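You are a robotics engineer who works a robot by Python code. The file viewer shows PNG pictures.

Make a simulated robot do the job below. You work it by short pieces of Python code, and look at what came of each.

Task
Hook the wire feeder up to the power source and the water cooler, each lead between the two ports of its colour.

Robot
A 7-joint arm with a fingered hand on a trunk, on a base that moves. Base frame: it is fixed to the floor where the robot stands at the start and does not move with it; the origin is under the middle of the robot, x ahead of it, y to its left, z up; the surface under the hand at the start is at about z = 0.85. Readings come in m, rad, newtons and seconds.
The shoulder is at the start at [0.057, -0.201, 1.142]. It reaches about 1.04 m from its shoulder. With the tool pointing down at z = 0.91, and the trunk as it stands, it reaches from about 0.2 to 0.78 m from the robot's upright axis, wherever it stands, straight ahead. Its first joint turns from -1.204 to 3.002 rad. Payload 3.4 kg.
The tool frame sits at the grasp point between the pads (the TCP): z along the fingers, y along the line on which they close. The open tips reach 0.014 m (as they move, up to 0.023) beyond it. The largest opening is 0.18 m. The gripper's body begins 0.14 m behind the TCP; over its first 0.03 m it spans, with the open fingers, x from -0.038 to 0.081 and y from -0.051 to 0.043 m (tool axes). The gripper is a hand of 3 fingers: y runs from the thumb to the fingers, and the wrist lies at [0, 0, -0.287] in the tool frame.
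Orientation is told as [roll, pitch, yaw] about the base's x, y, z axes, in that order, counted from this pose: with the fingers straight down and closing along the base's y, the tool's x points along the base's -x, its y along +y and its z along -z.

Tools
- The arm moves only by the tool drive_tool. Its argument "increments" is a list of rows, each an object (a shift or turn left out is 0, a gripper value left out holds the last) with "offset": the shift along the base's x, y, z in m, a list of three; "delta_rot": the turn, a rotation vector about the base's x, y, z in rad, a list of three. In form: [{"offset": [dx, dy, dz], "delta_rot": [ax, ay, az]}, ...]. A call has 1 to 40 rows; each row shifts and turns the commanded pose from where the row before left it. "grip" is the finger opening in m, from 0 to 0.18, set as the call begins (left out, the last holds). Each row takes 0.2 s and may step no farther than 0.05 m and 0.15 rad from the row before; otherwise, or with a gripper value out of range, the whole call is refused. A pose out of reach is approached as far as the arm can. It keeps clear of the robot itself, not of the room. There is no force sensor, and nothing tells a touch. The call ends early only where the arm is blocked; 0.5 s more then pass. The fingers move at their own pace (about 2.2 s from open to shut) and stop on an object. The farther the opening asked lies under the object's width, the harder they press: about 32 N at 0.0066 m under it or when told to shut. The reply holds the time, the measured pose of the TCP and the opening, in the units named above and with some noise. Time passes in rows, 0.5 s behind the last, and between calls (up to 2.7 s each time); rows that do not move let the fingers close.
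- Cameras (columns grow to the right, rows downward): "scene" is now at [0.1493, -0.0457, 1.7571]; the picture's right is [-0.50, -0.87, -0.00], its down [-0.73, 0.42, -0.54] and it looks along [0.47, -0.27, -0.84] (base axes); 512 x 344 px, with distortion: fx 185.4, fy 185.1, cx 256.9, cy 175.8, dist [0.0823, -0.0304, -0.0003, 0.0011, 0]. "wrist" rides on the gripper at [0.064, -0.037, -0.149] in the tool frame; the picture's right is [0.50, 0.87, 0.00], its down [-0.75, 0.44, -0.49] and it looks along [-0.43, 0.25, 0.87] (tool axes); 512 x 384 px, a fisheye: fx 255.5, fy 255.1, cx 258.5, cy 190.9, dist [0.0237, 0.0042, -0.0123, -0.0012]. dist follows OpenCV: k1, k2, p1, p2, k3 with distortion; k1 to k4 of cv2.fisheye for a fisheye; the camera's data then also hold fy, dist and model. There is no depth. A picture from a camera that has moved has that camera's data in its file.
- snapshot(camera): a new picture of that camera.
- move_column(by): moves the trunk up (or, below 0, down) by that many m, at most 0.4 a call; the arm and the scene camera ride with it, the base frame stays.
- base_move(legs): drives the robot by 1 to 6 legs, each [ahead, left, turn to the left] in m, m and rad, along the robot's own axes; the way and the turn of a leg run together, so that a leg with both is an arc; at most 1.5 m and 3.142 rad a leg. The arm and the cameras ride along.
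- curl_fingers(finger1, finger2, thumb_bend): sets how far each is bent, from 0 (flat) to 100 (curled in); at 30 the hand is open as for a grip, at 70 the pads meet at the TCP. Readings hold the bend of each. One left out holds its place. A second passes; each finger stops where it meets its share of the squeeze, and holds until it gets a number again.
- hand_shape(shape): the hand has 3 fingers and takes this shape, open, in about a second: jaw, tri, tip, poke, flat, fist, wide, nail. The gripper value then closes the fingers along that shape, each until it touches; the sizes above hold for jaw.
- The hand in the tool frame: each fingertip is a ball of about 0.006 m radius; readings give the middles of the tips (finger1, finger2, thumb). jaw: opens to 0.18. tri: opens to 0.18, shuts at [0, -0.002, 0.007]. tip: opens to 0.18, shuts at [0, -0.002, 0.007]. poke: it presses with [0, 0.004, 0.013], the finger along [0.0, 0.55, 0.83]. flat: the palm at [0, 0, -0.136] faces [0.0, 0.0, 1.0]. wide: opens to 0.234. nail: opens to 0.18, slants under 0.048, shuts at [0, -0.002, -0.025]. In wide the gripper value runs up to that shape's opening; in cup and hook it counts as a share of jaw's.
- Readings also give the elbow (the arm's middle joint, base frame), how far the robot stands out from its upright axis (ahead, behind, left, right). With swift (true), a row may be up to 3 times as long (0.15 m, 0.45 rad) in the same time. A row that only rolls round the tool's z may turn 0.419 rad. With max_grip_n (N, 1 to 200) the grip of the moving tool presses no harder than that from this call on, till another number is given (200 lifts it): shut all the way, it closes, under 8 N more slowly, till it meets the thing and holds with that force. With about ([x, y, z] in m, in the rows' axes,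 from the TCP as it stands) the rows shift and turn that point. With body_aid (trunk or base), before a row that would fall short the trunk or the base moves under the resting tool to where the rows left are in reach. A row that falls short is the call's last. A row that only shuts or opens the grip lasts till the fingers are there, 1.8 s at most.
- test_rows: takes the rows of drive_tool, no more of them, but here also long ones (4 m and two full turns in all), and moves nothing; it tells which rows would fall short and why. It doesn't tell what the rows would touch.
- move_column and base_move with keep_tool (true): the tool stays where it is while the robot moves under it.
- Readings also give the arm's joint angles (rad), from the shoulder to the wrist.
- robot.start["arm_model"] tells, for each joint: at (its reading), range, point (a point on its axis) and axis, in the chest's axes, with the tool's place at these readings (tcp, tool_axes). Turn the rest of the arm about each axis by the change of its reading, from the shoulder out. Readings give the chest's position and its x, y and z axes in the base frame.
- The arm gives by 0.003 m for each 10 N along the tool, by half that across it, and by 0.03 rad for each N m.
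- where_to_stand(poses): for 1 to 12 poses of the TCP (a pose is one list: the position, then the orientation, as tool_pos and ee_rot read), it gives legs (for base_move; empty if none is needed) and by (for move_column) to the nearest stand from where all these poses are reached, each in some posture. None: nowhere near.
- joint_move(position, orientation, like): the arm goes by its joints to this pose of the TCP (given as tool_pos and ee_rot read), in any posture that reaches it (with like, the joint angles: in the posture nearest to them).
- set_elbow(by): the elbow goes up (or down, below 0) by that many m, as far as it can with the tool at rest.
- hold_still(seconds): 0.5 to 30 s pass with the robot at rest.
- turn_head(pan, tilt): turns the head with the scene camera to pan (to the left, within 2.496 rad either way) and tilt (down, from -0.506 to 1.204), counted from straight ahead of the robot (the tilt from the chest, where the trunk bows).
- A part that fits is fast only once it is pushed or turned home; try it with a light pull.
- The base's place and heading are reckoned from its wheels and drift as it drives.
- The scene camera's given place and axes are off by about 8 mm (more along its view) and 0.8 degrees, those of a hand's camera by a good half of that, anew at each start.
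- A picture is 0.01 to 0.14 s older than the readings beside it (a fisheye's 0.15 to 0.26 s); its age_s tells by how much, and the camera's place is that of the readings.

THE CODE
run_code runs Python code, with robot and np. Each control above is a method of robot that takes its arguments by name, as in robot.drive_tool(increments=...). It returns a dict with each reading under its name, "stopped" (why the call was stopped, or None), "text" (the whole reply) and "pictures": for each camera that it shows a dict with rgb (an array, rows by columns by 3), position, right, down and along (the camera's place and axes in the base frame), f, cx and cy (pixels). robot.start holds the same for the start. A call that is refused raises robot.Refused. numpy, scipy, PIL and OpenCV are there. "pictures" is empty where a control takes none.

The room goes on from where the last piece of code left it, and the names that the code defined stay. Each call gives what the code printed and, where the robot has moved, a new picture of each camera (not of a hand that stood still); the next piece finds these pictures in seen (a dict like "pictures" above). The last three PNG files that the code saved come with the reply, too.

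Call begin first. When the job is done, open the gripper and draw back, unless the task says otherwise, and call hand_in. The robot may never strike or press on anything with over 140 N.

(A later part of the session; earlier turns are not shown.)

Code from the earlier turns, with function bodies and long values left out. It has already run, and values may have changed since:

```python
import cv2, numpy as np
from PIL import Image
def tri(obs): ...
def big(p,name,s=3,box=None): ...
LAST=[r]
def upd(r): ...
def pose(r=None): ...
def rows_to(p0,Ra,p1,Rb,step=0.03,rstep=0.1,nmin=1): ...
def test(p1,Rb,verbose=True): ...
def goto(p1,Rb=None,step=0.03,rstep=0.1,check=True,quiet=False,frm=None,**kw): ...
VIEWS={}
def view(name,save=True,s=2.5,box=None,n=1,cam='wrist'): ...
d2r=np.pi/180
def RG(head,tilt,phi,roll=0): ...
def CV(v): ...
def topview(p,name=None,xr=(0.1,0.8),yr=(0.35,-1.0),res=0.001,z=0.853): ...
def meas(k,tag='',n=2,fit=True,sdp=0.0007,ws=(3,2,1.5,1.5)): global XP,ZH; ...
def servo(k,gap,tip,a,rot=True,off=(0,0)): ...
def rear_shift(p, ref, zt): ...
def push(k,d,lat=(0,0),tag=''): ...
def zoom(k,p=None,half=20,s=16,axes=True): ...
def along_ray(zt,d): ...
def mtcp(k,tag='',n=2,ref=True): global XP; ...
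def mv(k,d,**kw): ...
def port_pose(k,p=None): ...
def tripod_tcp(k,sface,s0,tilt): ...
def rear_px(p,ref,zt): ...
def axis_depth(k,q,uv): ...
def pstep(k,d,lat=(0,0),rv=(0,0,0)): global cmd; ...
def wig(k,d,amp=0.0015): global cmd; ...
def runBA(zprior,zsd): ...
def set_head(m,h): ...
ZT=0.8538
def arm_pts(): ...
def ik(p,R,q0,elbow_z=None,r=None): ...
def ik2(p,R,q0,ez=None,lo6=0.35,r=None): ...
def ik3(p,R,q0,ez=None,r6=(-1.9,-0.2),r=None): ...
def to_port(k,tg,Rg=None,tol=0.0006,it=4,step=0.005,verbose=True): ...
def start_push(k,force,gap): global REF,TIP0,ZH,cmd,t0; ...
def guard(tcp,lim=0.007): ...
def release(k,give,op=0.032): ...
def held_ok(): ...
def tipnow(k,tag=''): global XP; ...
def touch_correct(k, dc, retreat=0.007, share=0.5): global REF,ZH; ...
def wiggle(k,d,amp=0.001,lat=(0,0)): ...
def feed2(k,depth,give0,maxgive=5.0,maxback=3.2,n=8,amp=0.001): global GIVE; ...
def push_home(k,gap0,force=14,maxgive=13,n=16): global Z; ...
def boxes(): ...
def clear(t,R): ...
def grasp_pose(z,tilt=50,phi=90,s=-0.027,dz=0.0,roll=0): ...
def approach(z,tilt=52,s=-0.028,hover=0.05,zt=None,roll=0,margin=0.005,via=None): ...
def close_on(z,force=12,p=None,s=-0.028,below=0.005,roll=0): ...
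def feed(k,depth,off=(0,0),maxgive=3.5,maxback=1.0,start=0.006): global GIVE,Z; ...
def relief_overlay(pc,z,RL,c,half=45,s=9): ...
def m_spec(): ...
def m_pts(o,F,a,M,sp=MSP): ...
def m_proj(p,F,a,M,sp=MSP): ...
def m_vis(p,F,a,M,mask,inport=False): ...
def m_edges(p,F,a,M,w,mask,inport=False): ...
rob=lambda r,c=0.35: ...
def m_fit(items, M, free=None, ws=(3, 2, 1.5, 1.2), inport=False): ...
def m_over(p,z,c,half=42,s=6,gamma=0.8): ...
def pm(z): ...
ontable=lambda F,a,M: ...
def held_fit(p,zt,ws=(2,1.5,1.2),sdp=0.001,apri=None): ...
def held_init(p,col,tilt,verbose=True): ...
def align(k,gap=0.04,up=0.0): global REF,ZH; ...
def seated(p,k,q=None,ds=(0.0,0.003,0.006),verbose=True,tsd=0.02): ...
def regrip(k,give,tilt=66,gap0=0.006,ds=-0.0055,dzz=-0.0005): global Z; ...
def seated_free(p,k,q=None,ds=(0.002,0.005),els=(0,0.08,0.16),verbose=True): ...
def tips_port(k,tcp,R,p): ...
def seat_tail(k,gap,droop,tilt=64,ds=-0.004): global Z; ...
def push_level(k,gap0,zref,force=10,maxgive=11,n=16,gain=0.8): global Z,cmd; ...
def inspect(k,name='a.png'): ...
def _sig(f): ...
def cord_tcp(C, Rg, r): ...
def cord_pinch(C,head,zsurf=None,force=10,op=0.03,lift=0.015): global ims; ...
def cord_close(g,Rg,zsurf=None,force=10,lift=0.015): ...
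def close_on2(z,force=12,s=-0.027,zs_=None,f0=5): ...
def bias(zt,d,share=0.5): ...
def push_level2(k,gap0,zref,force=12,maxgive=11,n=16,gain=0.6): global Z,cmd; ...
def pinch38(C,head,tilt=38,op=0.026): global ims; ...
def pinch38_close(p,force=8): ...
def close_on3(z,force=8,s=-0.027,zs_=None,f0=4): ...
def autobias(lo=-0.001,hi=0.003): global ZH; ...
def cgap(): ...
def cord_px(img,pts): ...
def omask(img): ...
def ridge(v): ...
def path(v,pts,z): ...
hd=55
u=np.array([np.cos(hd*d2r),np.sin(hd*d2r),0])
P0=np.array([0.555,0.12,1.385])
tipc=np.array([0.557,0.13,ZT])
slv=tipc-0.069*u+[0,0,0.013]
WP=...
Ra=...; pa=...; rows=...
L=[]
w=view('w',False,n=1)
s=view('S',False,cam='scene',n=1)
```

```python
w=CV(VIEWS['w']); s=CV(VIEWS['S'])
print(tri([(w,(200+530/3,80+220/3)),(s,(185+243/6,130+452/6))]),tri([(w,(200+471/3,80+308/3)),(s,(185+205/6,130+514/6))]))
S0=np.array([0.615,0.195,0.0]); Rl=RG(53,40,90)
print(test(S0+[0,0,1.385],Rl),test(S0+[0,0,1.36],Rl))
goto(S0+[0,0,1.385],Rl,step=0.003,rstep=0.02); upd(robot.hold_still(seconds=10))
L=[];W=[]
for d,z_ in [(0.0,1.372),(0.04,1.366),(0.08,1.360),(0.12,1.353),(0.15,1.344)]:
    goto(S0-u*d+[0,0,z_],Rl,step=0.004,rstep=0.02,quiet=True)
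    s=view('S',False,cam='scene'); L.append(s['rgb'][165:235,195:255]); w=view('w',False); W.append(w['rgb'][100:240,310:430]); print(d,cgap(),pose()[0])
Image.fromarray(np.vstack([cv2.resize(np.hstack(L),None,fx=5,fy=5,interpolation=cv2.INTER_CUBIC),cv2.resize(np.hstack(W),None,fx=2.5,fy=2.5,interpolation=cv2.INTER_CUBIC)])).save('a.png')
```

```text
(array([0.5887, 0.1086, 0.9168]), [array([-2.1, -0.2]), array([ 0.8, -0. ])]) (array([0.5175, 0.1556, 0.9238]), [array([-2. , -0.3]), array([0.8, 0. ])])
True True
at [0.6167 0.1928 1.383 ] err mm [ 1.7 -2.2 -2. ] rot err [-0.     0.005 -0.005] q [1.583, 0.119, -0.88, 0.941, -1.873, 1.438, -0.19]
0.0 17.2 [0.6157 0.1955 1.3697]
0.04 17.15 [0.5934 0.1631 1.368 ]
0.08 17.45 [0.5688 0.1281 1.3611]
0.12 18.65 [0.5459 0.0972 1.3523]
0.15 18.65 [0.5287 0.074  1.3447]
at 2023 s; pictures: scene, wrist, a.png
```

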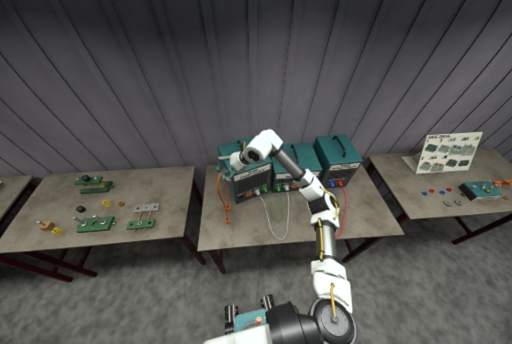

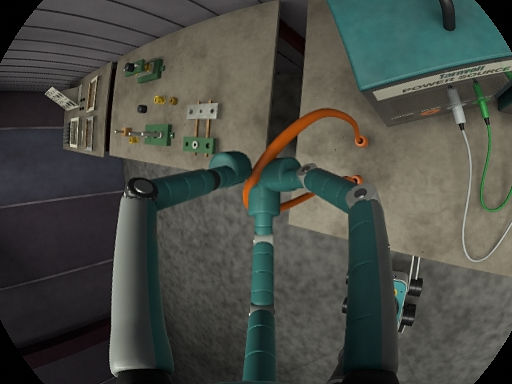

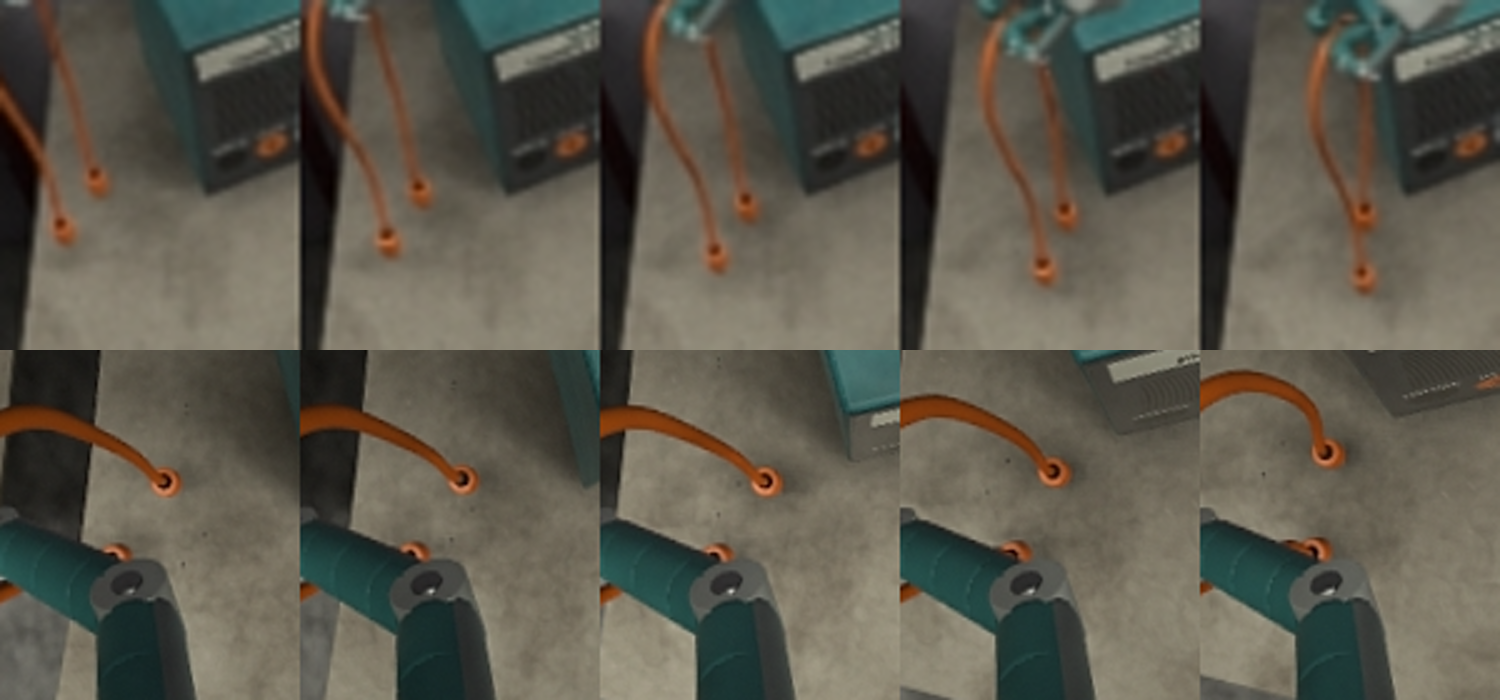

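```python
L=[];W=[]
def shot():
    s=view('S',False,cam='scene'); L.append(s['rgb'][175:245,205:265]); w=view('w',False); W.append(w['rgb'][70:210,290:410])
def sheet():
    Image.fromarray(np.vstack([cv2.resize(np.hstack(L),None,fx=5,fy=5,interpolation=cv2.INTER_CUBIC),cv2.resize(np.hstack(W),None,fx=2.5,fy=2.5,interpolation=cv2.INTER_CUBIC)])).save('a.png')
for d,z_ in [(0.18,1.3445),(0.21,1.343),(0.24,1.339)]:
    goto(S0-u*d+[0,0,z_],Rl,step=0.004,rstep=0.02,quiet=True); shot(); print(d,cgap(),pose()[0])
sheet()
```

```text
0.18 18.65 [0.5117 0.0459 1.3451]
0.21 18.450000000000003 [0.4947 0.0222 1.3438]
0.24 18.849999999999998 [ 0.4781 -0.0011  1.3403]
at 2034 s; pictures: scene, wrist, a.png
```

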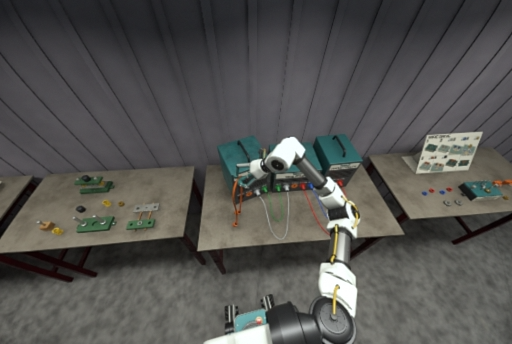

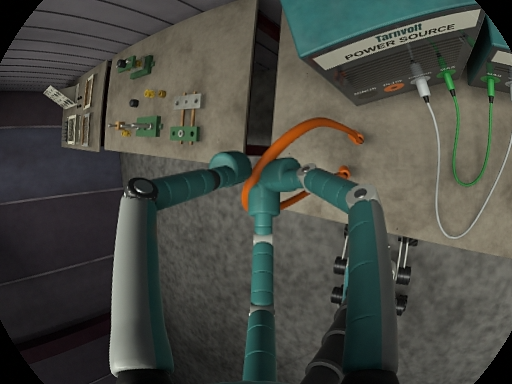

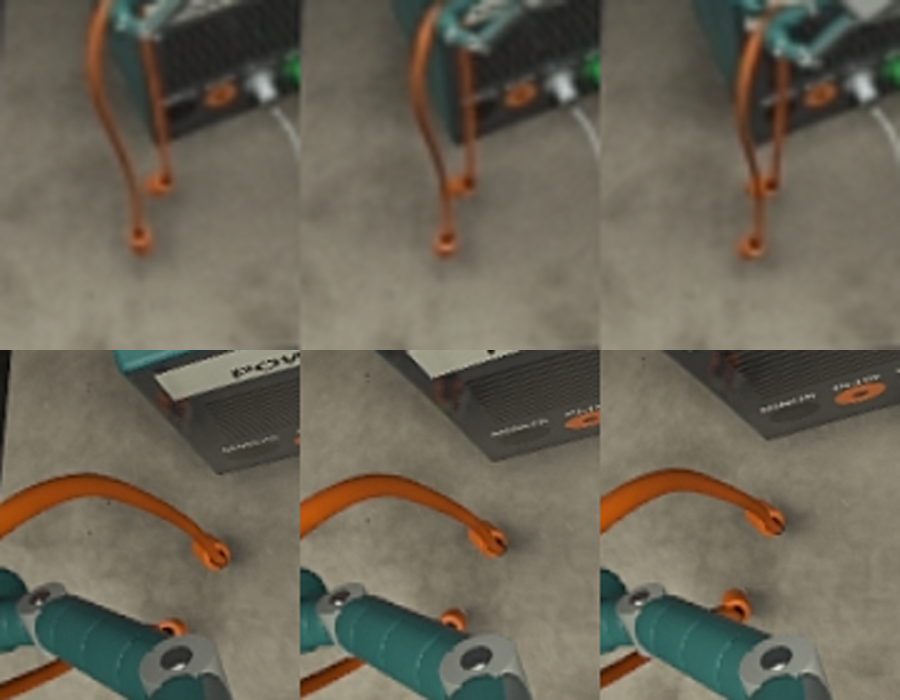

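```python
L=[];W=[]
pc_=np.array([0.4781,-0.0011,0])+0.12*u
for d,z_,tl in [(0.16,1.324,40),(0.19,1.308,39),(0.22,1.288,38),(0.26,1.266,36)]:
    goto(pc_-u*d+[0,0,z_],RG(54,tl,90),step=0.004,rstep=0.02,quiet=True); shot(); print(d,cgap(),pose()[0])
sheet()
```

```text
0.16 18.849999999999998 [ 0.4537 -0.0335  1.3216]
0.19 18.849999999999998 [ 0.4373 -0.0587  1.3102]
0.22 18.849999999999998 [ 0.4204 -0.0836  1.2858]
0.26 18.849999999999998 [ 0.3971 -0.1151  1.2656]
at 2050 s; pictures: scene, wrist, a.png
```

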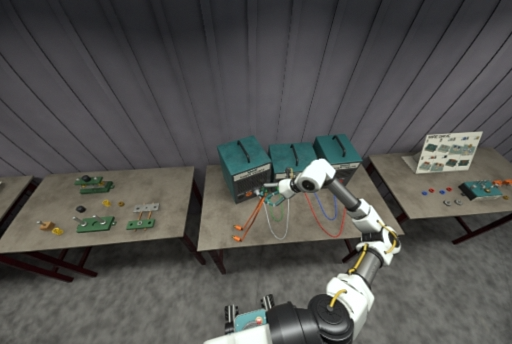

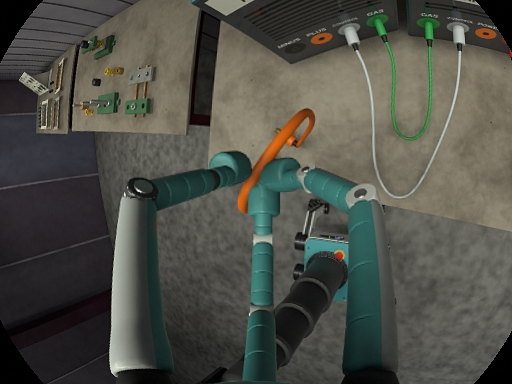

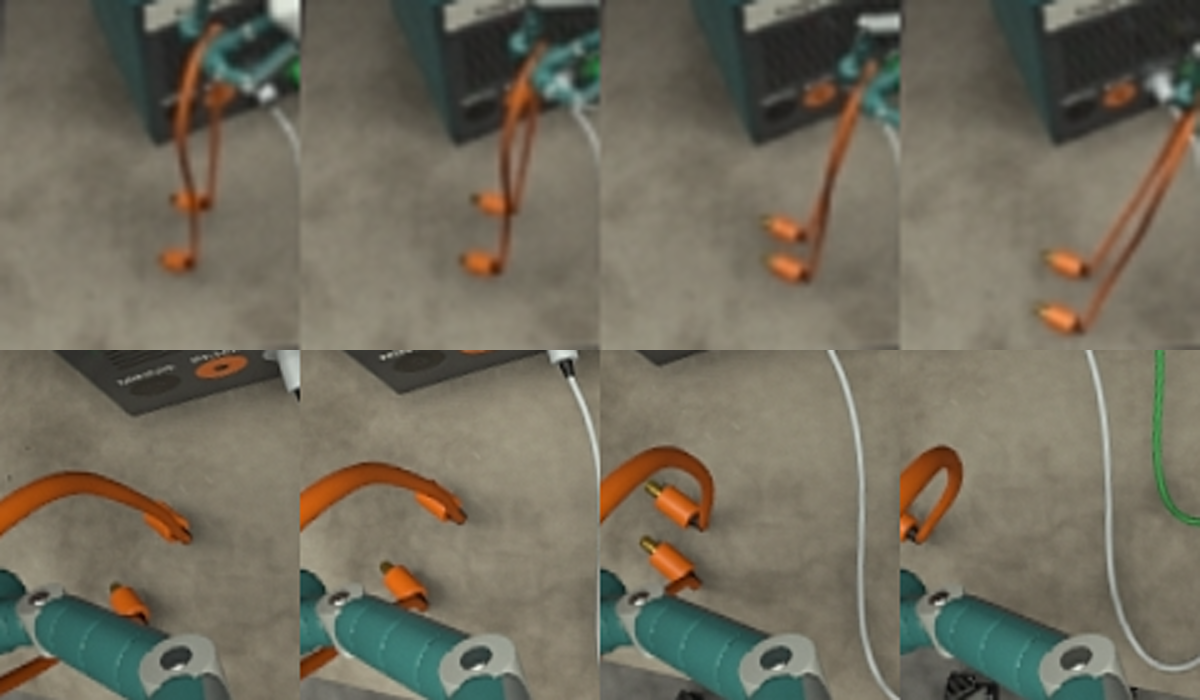

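```python
upd(robot.hold_still(seconds=2))
s=view('S',False,cam='scene',n=3); topview(CV(s),'top.png',xr=(0.2,0.75),yr=(0.35,-0.55),res=0.00075,z=ZT+0.012); w=view('w',True,s=2.2)
```

```text
at 2053 s; pictures: scene, wrist, top.png, w.png
```

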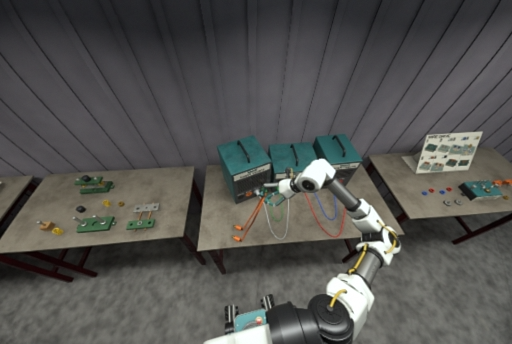

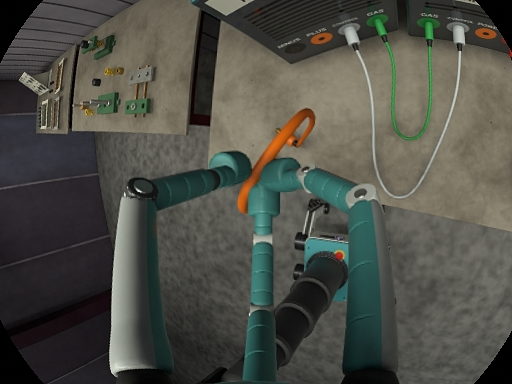

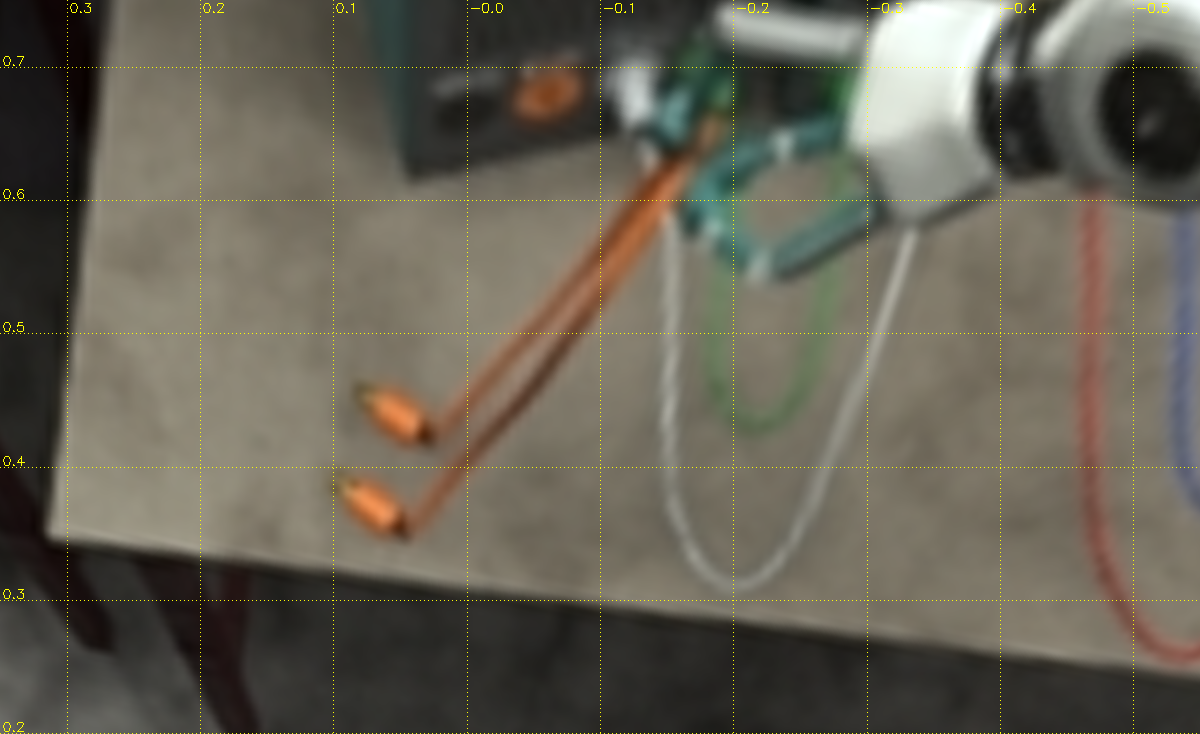

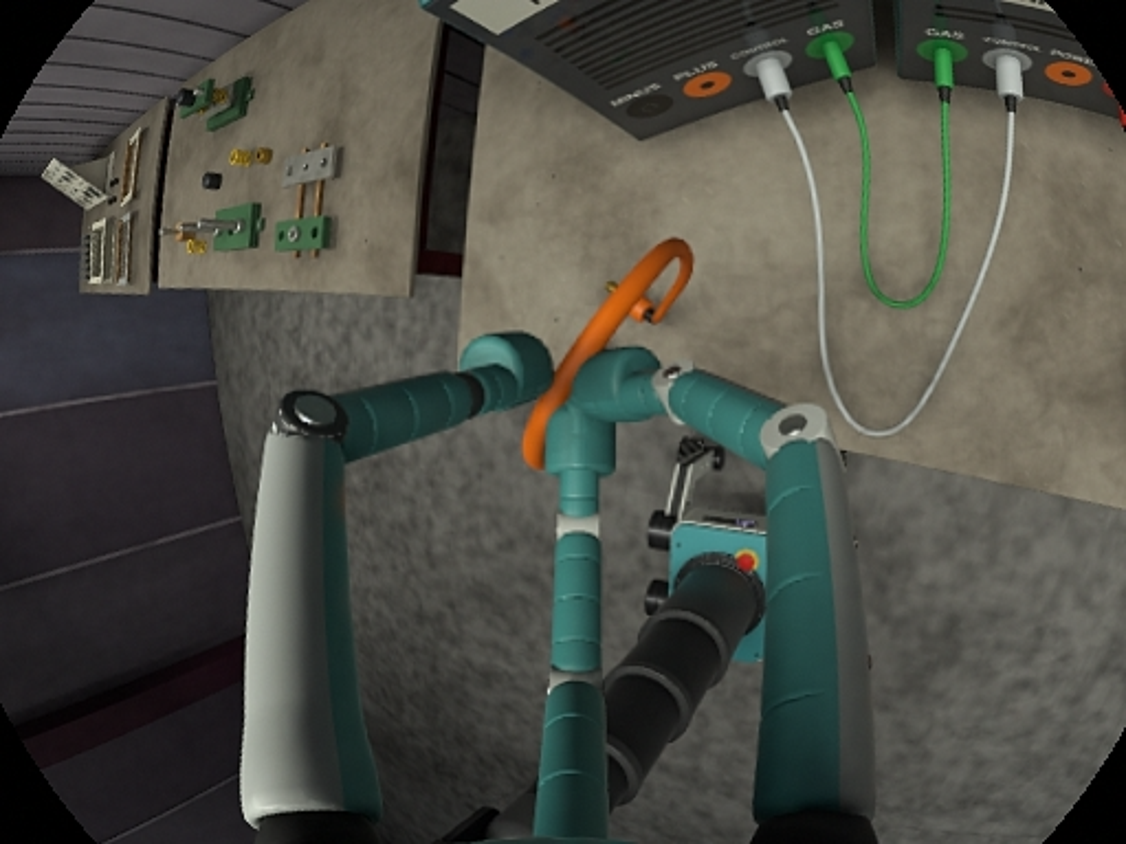

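```python
L=[];W=[]
for p_,tl in [([0.42,-0.10,1.295],37),([0.45,-0.06,1.335],39),([0.48,0.0,1.385],40)]:
    goto(p_,RG(54,tl,90),step=0.004,rstep=0.02,quiet=True); shot(); print(cgap(),pose()[0],LAST[0]['elbow'])
sheet()
hd=60; u=np.array([np.cos(hd*d2r),np.sin(hd*d2r),0]); Rl=RG(hd,40,90)
S0=np.array([0.575,0.19,0]); print(test(S0+[0,0,1.385],Rl))
goto(S0+[0,0,1.385],Rl,step=0.004,rstep=0.02); upd(robot.hold_still(seconds=25)); print(cgap())
w=view('w',False,n=1); s=view('S',False,cam='scene',n=1)
big(w,'c.png',3,(200,80,460,260)); big(s,'b.png',6,(175,130,295,240))
```

```text
18.849999999999998 [ 0.4217 -0.1013  1.2947] [0.1294, -0.4576, 1.3275]
18.05 [ 0.4495 -0.06    1.3347] [0.1739, -0.4226, 1.3351]
18.05 [0.483  0.0011 1.3853] [0.2245, -0.3668, 1.3731]
True
at [0.5703 0.1914 1.3869] err mm [-4.7  1.4  1.9] rot err [ 0.005 -0.002 -0.002] q [1.518, 0.187, -0.855, 1.122, -1.817, 1.48, -0.213]
18.05
at 2110 s; pictures: scene, wrist, a.png, c.png, b.png
```

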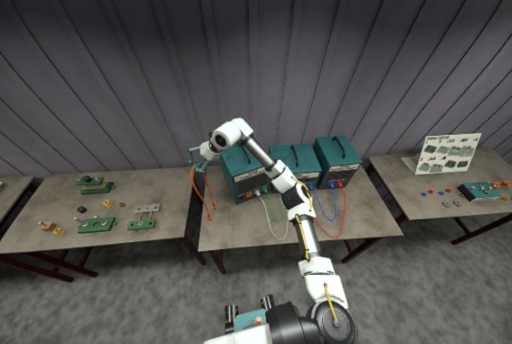

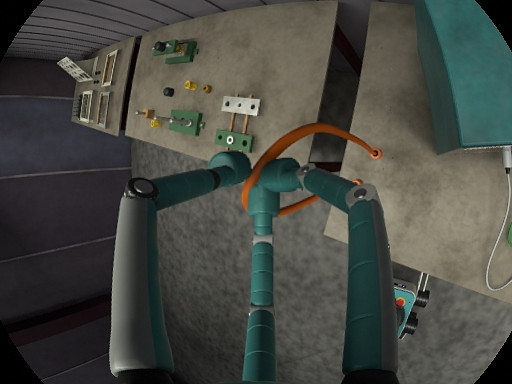

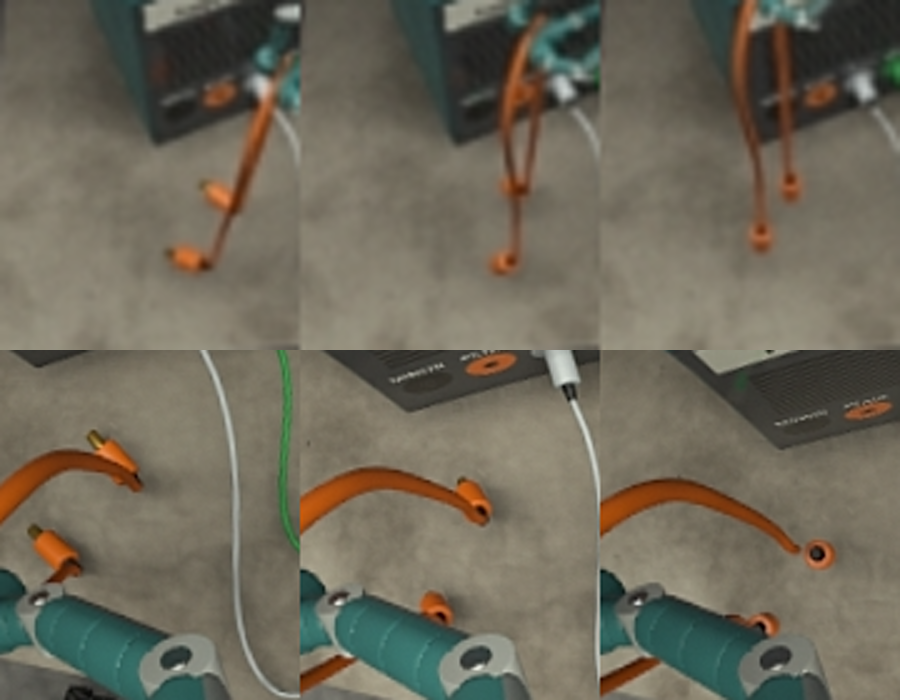

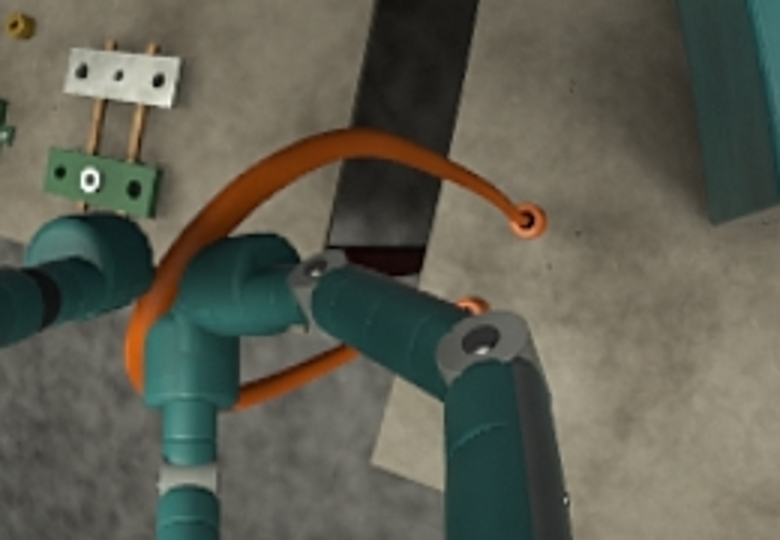

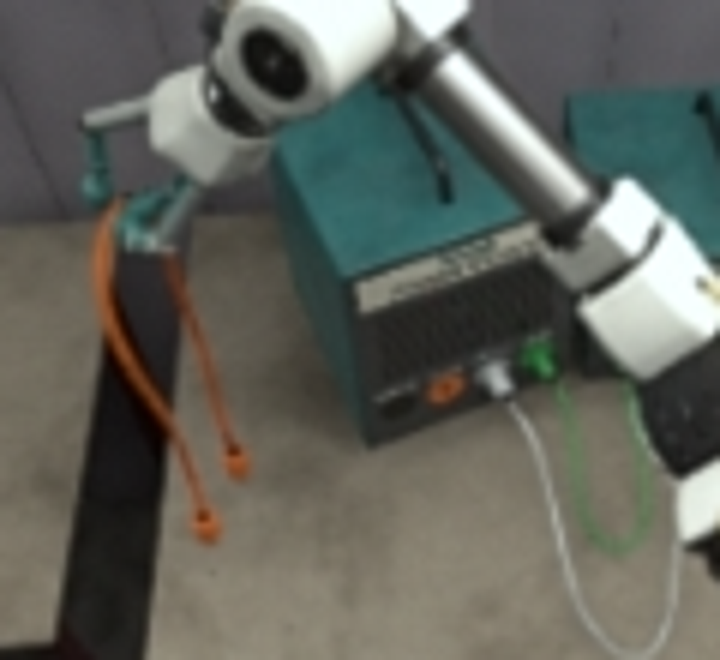

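```python
L=[];W=[]
def shot():
    s=view('S',False,cam='scene'); L.append(s['rgb'][180:250,195:255]); w=view('w',False); W.append(w['rgb'][70:210,280:400])
goto(S0+[0,0,1.360],Rl,step=0.003,rstep=0.02,quiet=True)
for d,z_ in [(0.025,1.350),(0.055,1.345),(0.085,1.340),(0.115,1.330),(0.145,1.313)]:
    goto(S0-u*d+[0,0,z_],Rl,step=0.004,rstep=0.02,quiet=True); shot(); print(d,cgap(),pose()[0])
sheet()
s=view('S',False,cam='scene',n=3); topview(CV(s),'top.png',xr=(0.2,0.75),yr=(0.35,-0.55),res=0.00075,z=ZT+0.012);
```

```text
0.025 18.05 [0.5632 0.1689 1.3475]
0.055 18.05 [0.5462 0.1408 1.3455]
0.085 18.05 [0.5345 0.1164 1.3396]
0.115 18.450000000000003 [0.5166 0.0906 1.3302]
0.145 18.450000000000003 [0.5024 0.0646 1.3138]
at 2135 s; pictures: scene, wrist, a.png, top.png
```

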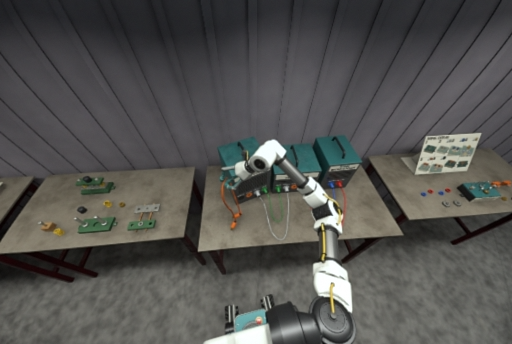

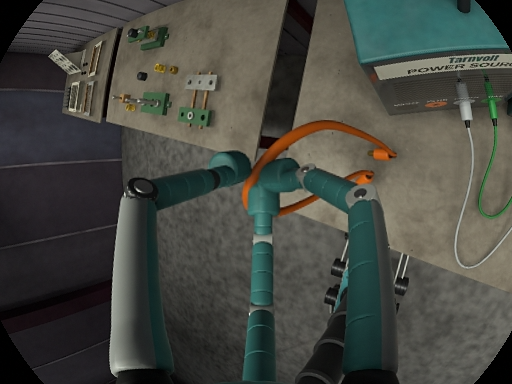

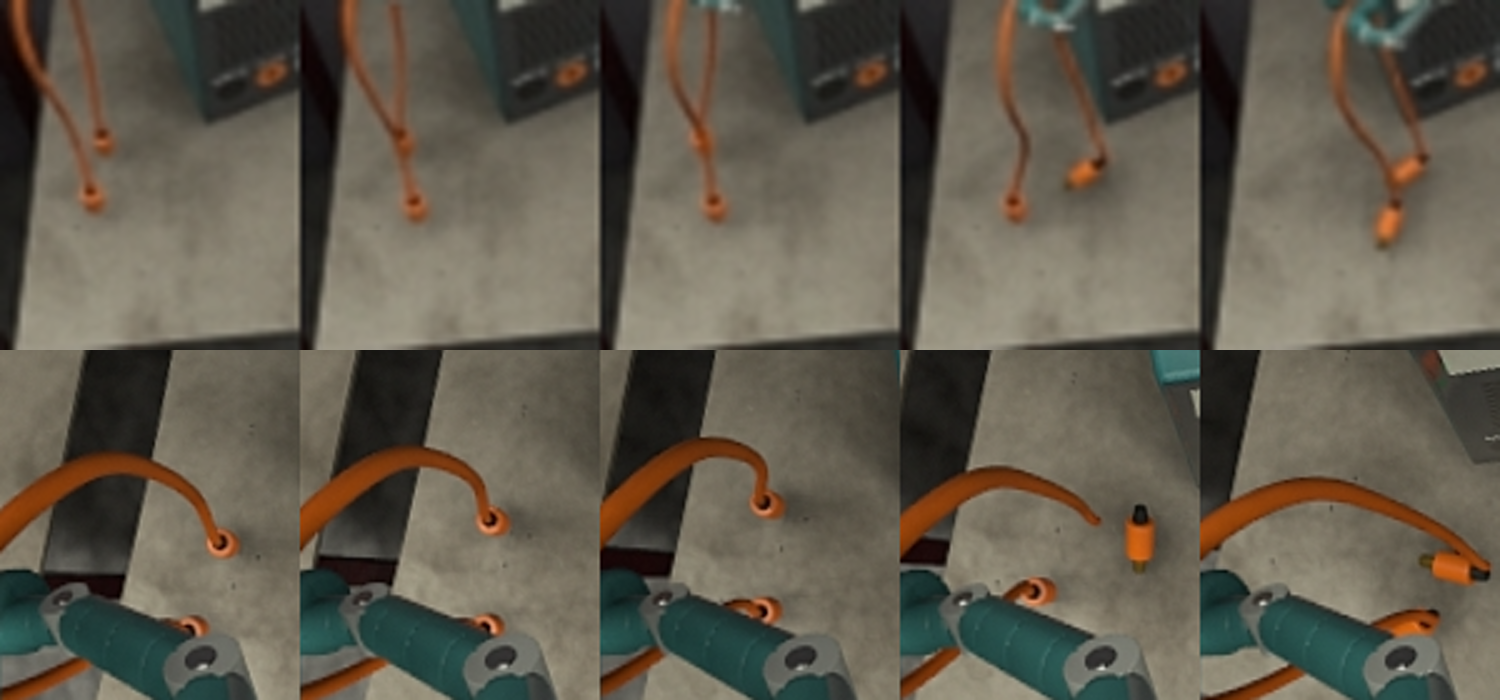

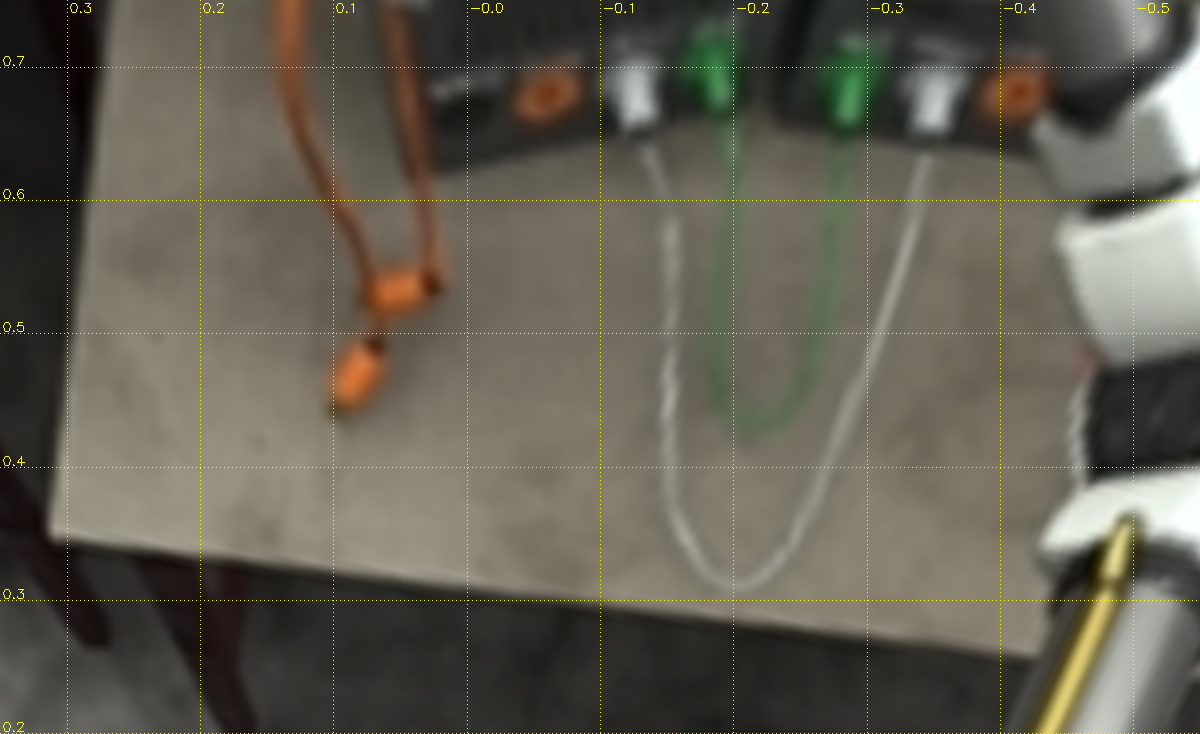

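```python
goto([0.51,0.075,1.385],Rl,step=0.004,rstep=0.02,quiet=True); print(cgap())
S0=np.array([0.60,0.215,0]); print(test(S0+[0,0,1.385],Rl))
goto(S0+[0,0,1.385],Rl,step=0.004,rstep=0.02); upd(robot.hold_still(seconds=25)); print(cgap())
L=[];W=[]
def shot():
    s=view('S',False,cam='scene'); L.append(s['rgb'][180:250,195:255]); w=view('w',False); W.append(w['rgb'][70:210,280:400])
goto(S0+[0,0,1.362],Rl,step=0.003,rstep=0.02,quiet=True)
for d,z_ in [(0.025,1.353),(0.06,1.351),(0.09,1.349),(0.12,1.346),(0.15,1.340)]:
    goto(S0-u*d+[0,0,z_],Rl,step=0.004,rstep=0.02,quiet=True); shot(); print(d,cgap(),pose()[0])
sheet()
s=view('S',False,cam='scene',n=3); topview(CV(s),'top.png',xr=(0.2,0.75),yr=(0.35,-0.55),res=0.00075,z=ZT+0.012);
```

```text
18.2
True
at [0.5997 0.2173 1.3876] err mm [-0.3  2.3  2.6] rot err [0.001 0.002 0.005] q [1.571, 0.096, -0.883, 0.923, -1.808, 1.436, -0.307]
18.75
0.025 18.55 [0.5868 0.1942 1.3543]
0.06 18.55 [0.5709 0.1628 1.3503]
0.09 18.55 [0.555  0.1366 1.3474]
0.12 18.55 [0.5381 0.1121 1.346 ]
0.15 18.55 [0.5269 0.0836 1.3399]
at 2199 s; pictures: scene, wrist, a.png, top.png
```

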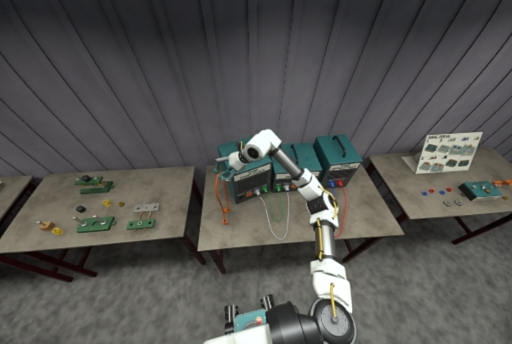

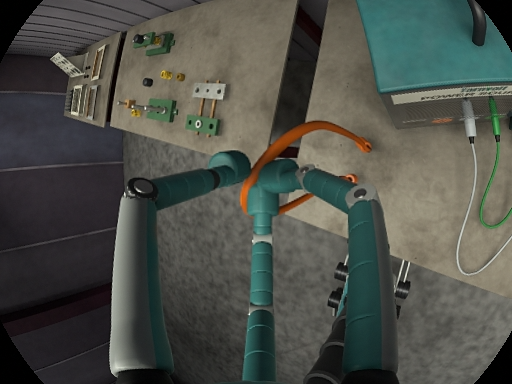

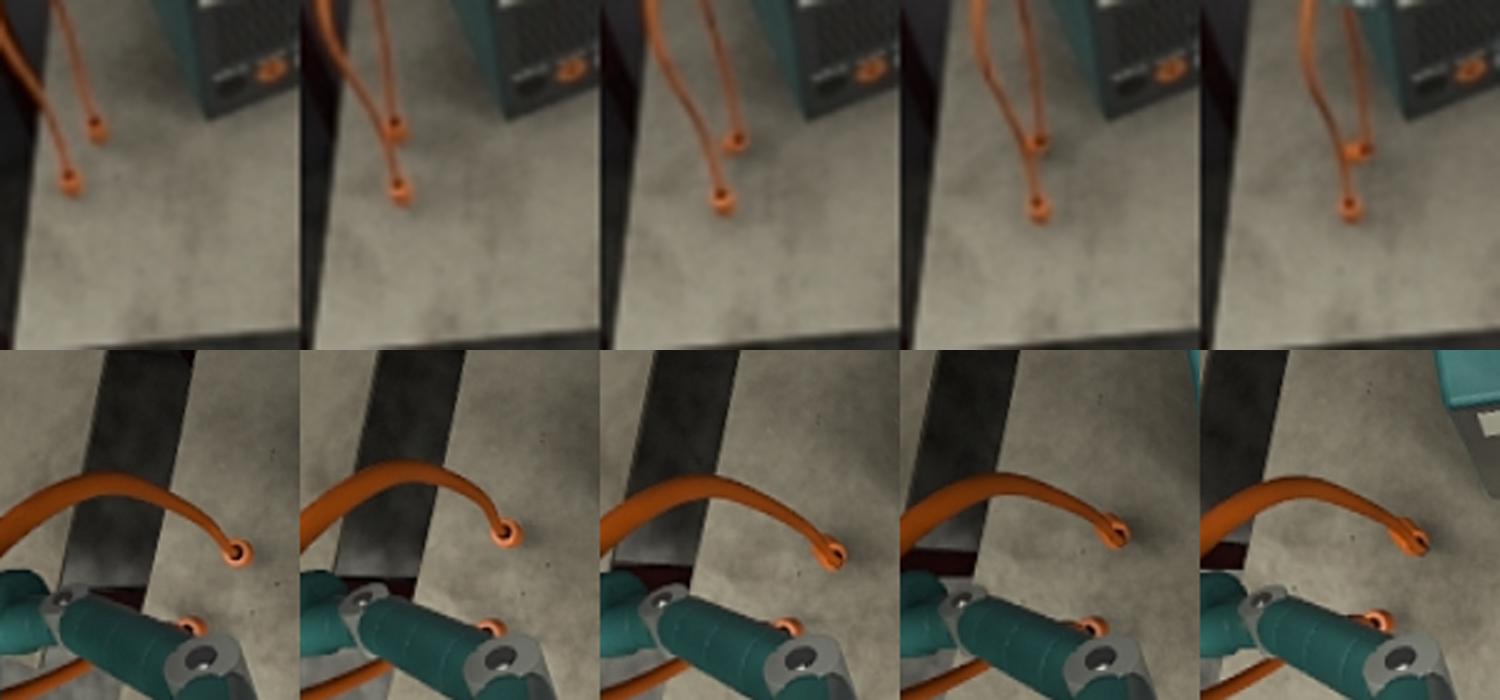

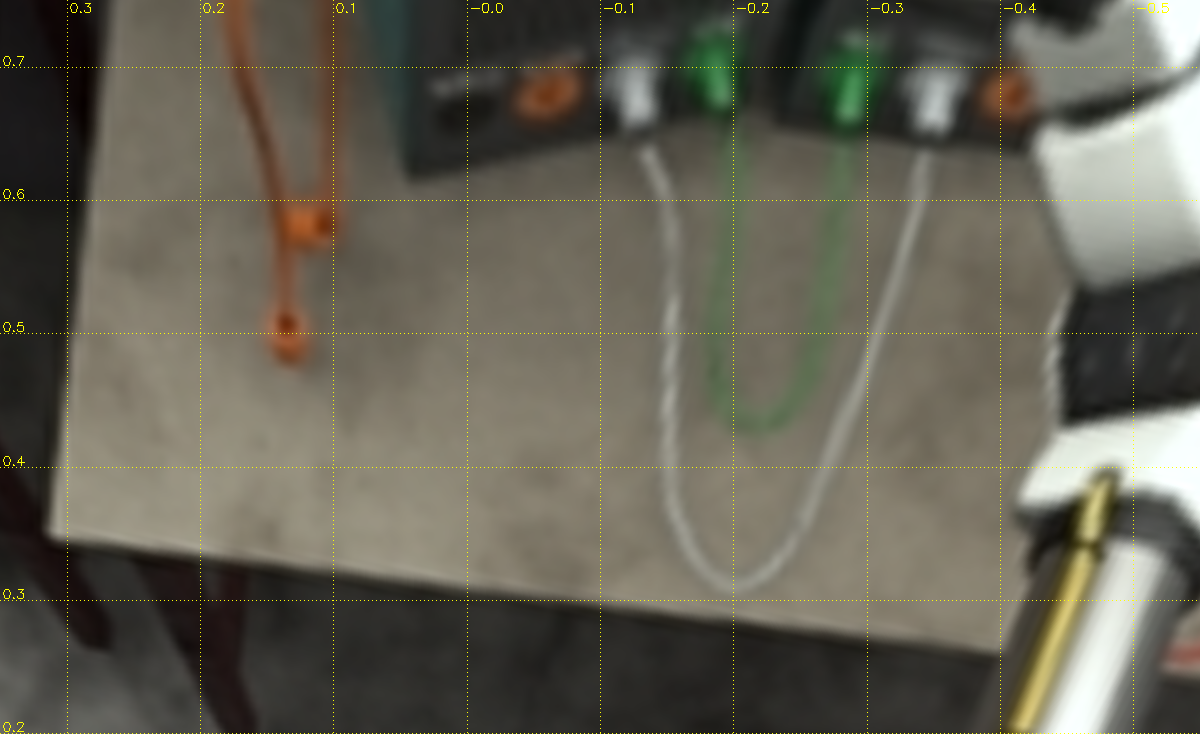

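```python
L=[];W=[]
def shot():
    s=view('S',False,cam='scene'); L.append(s['rgb'][180:250,200:260]); w=view('w',False); W.append(w['rgb'][70:210,280:400])
hd=68; u=np.array([np.cos(hd*d2r),np.sin(hd*d2r),0]); S1=np.array([0.5269,0.0836,0])
for d,z_,h_ in [(0.03,1.340,62),(0.06,1.338,63),(0.085,1.332,64)]:
    goto(S1-u*d+[0,0,z_],RG(h_,40,90),step=0.004,rstep=0.02,quiet=True); shot(); print(d,cgap(),pose()[0])
sheet()
s=view('S',False,cam='scene',n=3); topview(CV(s),'top.png',xr=(0.2,0.75),yr=(0.35,-0.55),res=0.00075,z=ZT+0.012);
```

```text
0.03 18.55 [0.5164 0.0577 1.3399]
0.06 18.55 [0.5034 0.0269 1.3379]
0.085 18.4 [0.4956 0.0049 1.3323]
at 2211 s; pictures: scene, wrist, a.png, top.png
```

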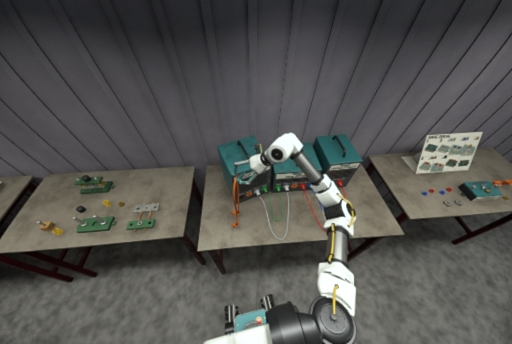

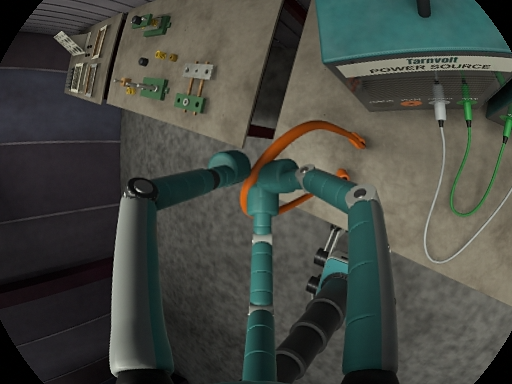

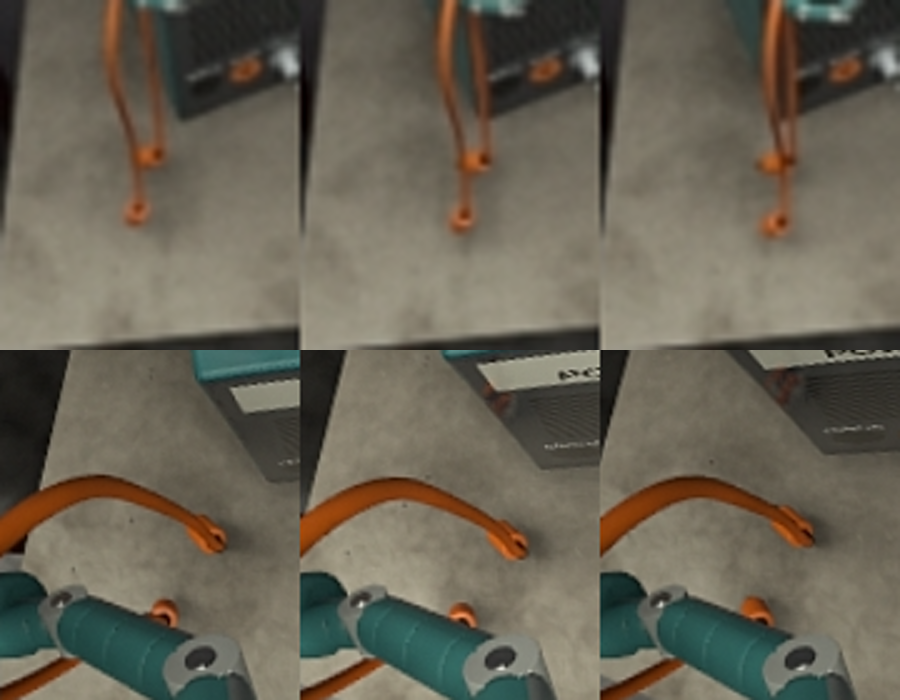

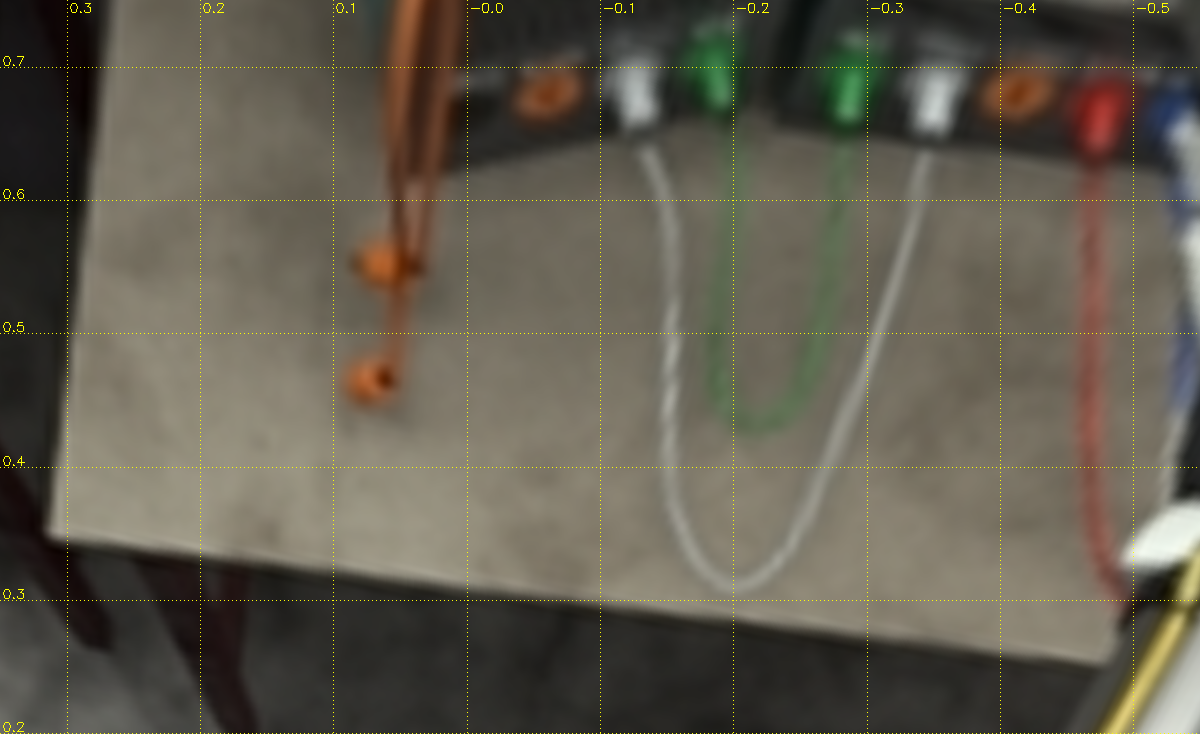

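```python
L=[];W=[]
hd=67; u=np.array([np.cos(hd*d2r),np.sin(hd*d2r),0]); S1=np.array([0.4956,0.0049,0])
for d,z_ in [(0.025,1.315),(0.055,1.299),(0.10,1.290),(0.14,1.280),(0.18,1.266)]:
    goto(S1-u*d+[0,0,z_],RG(65,40,90),step=0.004,rstep=0.02,quiet=True); shot(); print(d,cgap(),pose()[0])
sheet()
s=view('S',False,cam='scene',n=3); topview(CV(s),'top.png',xr=(0.2,0.75),yr=(0.35,-0.55),res=0.00075,z=ZT+0.012);
```

```text
0.025 18.4 [ 0.4854 -0.0188  1.3157]
0.055 18.4 [ 0.4741 -0.0463  1.2984]
0.1 18.4 [ 0.4562 -0.087   1.2904]
0.14 17.9 [ 0.4409 -0.1237  1.2797]
0.18 17.9 [ 0.4258 -0.1626  1.2655]
at 2229 s; pictures: scene, wrist, a.png, top.png
```

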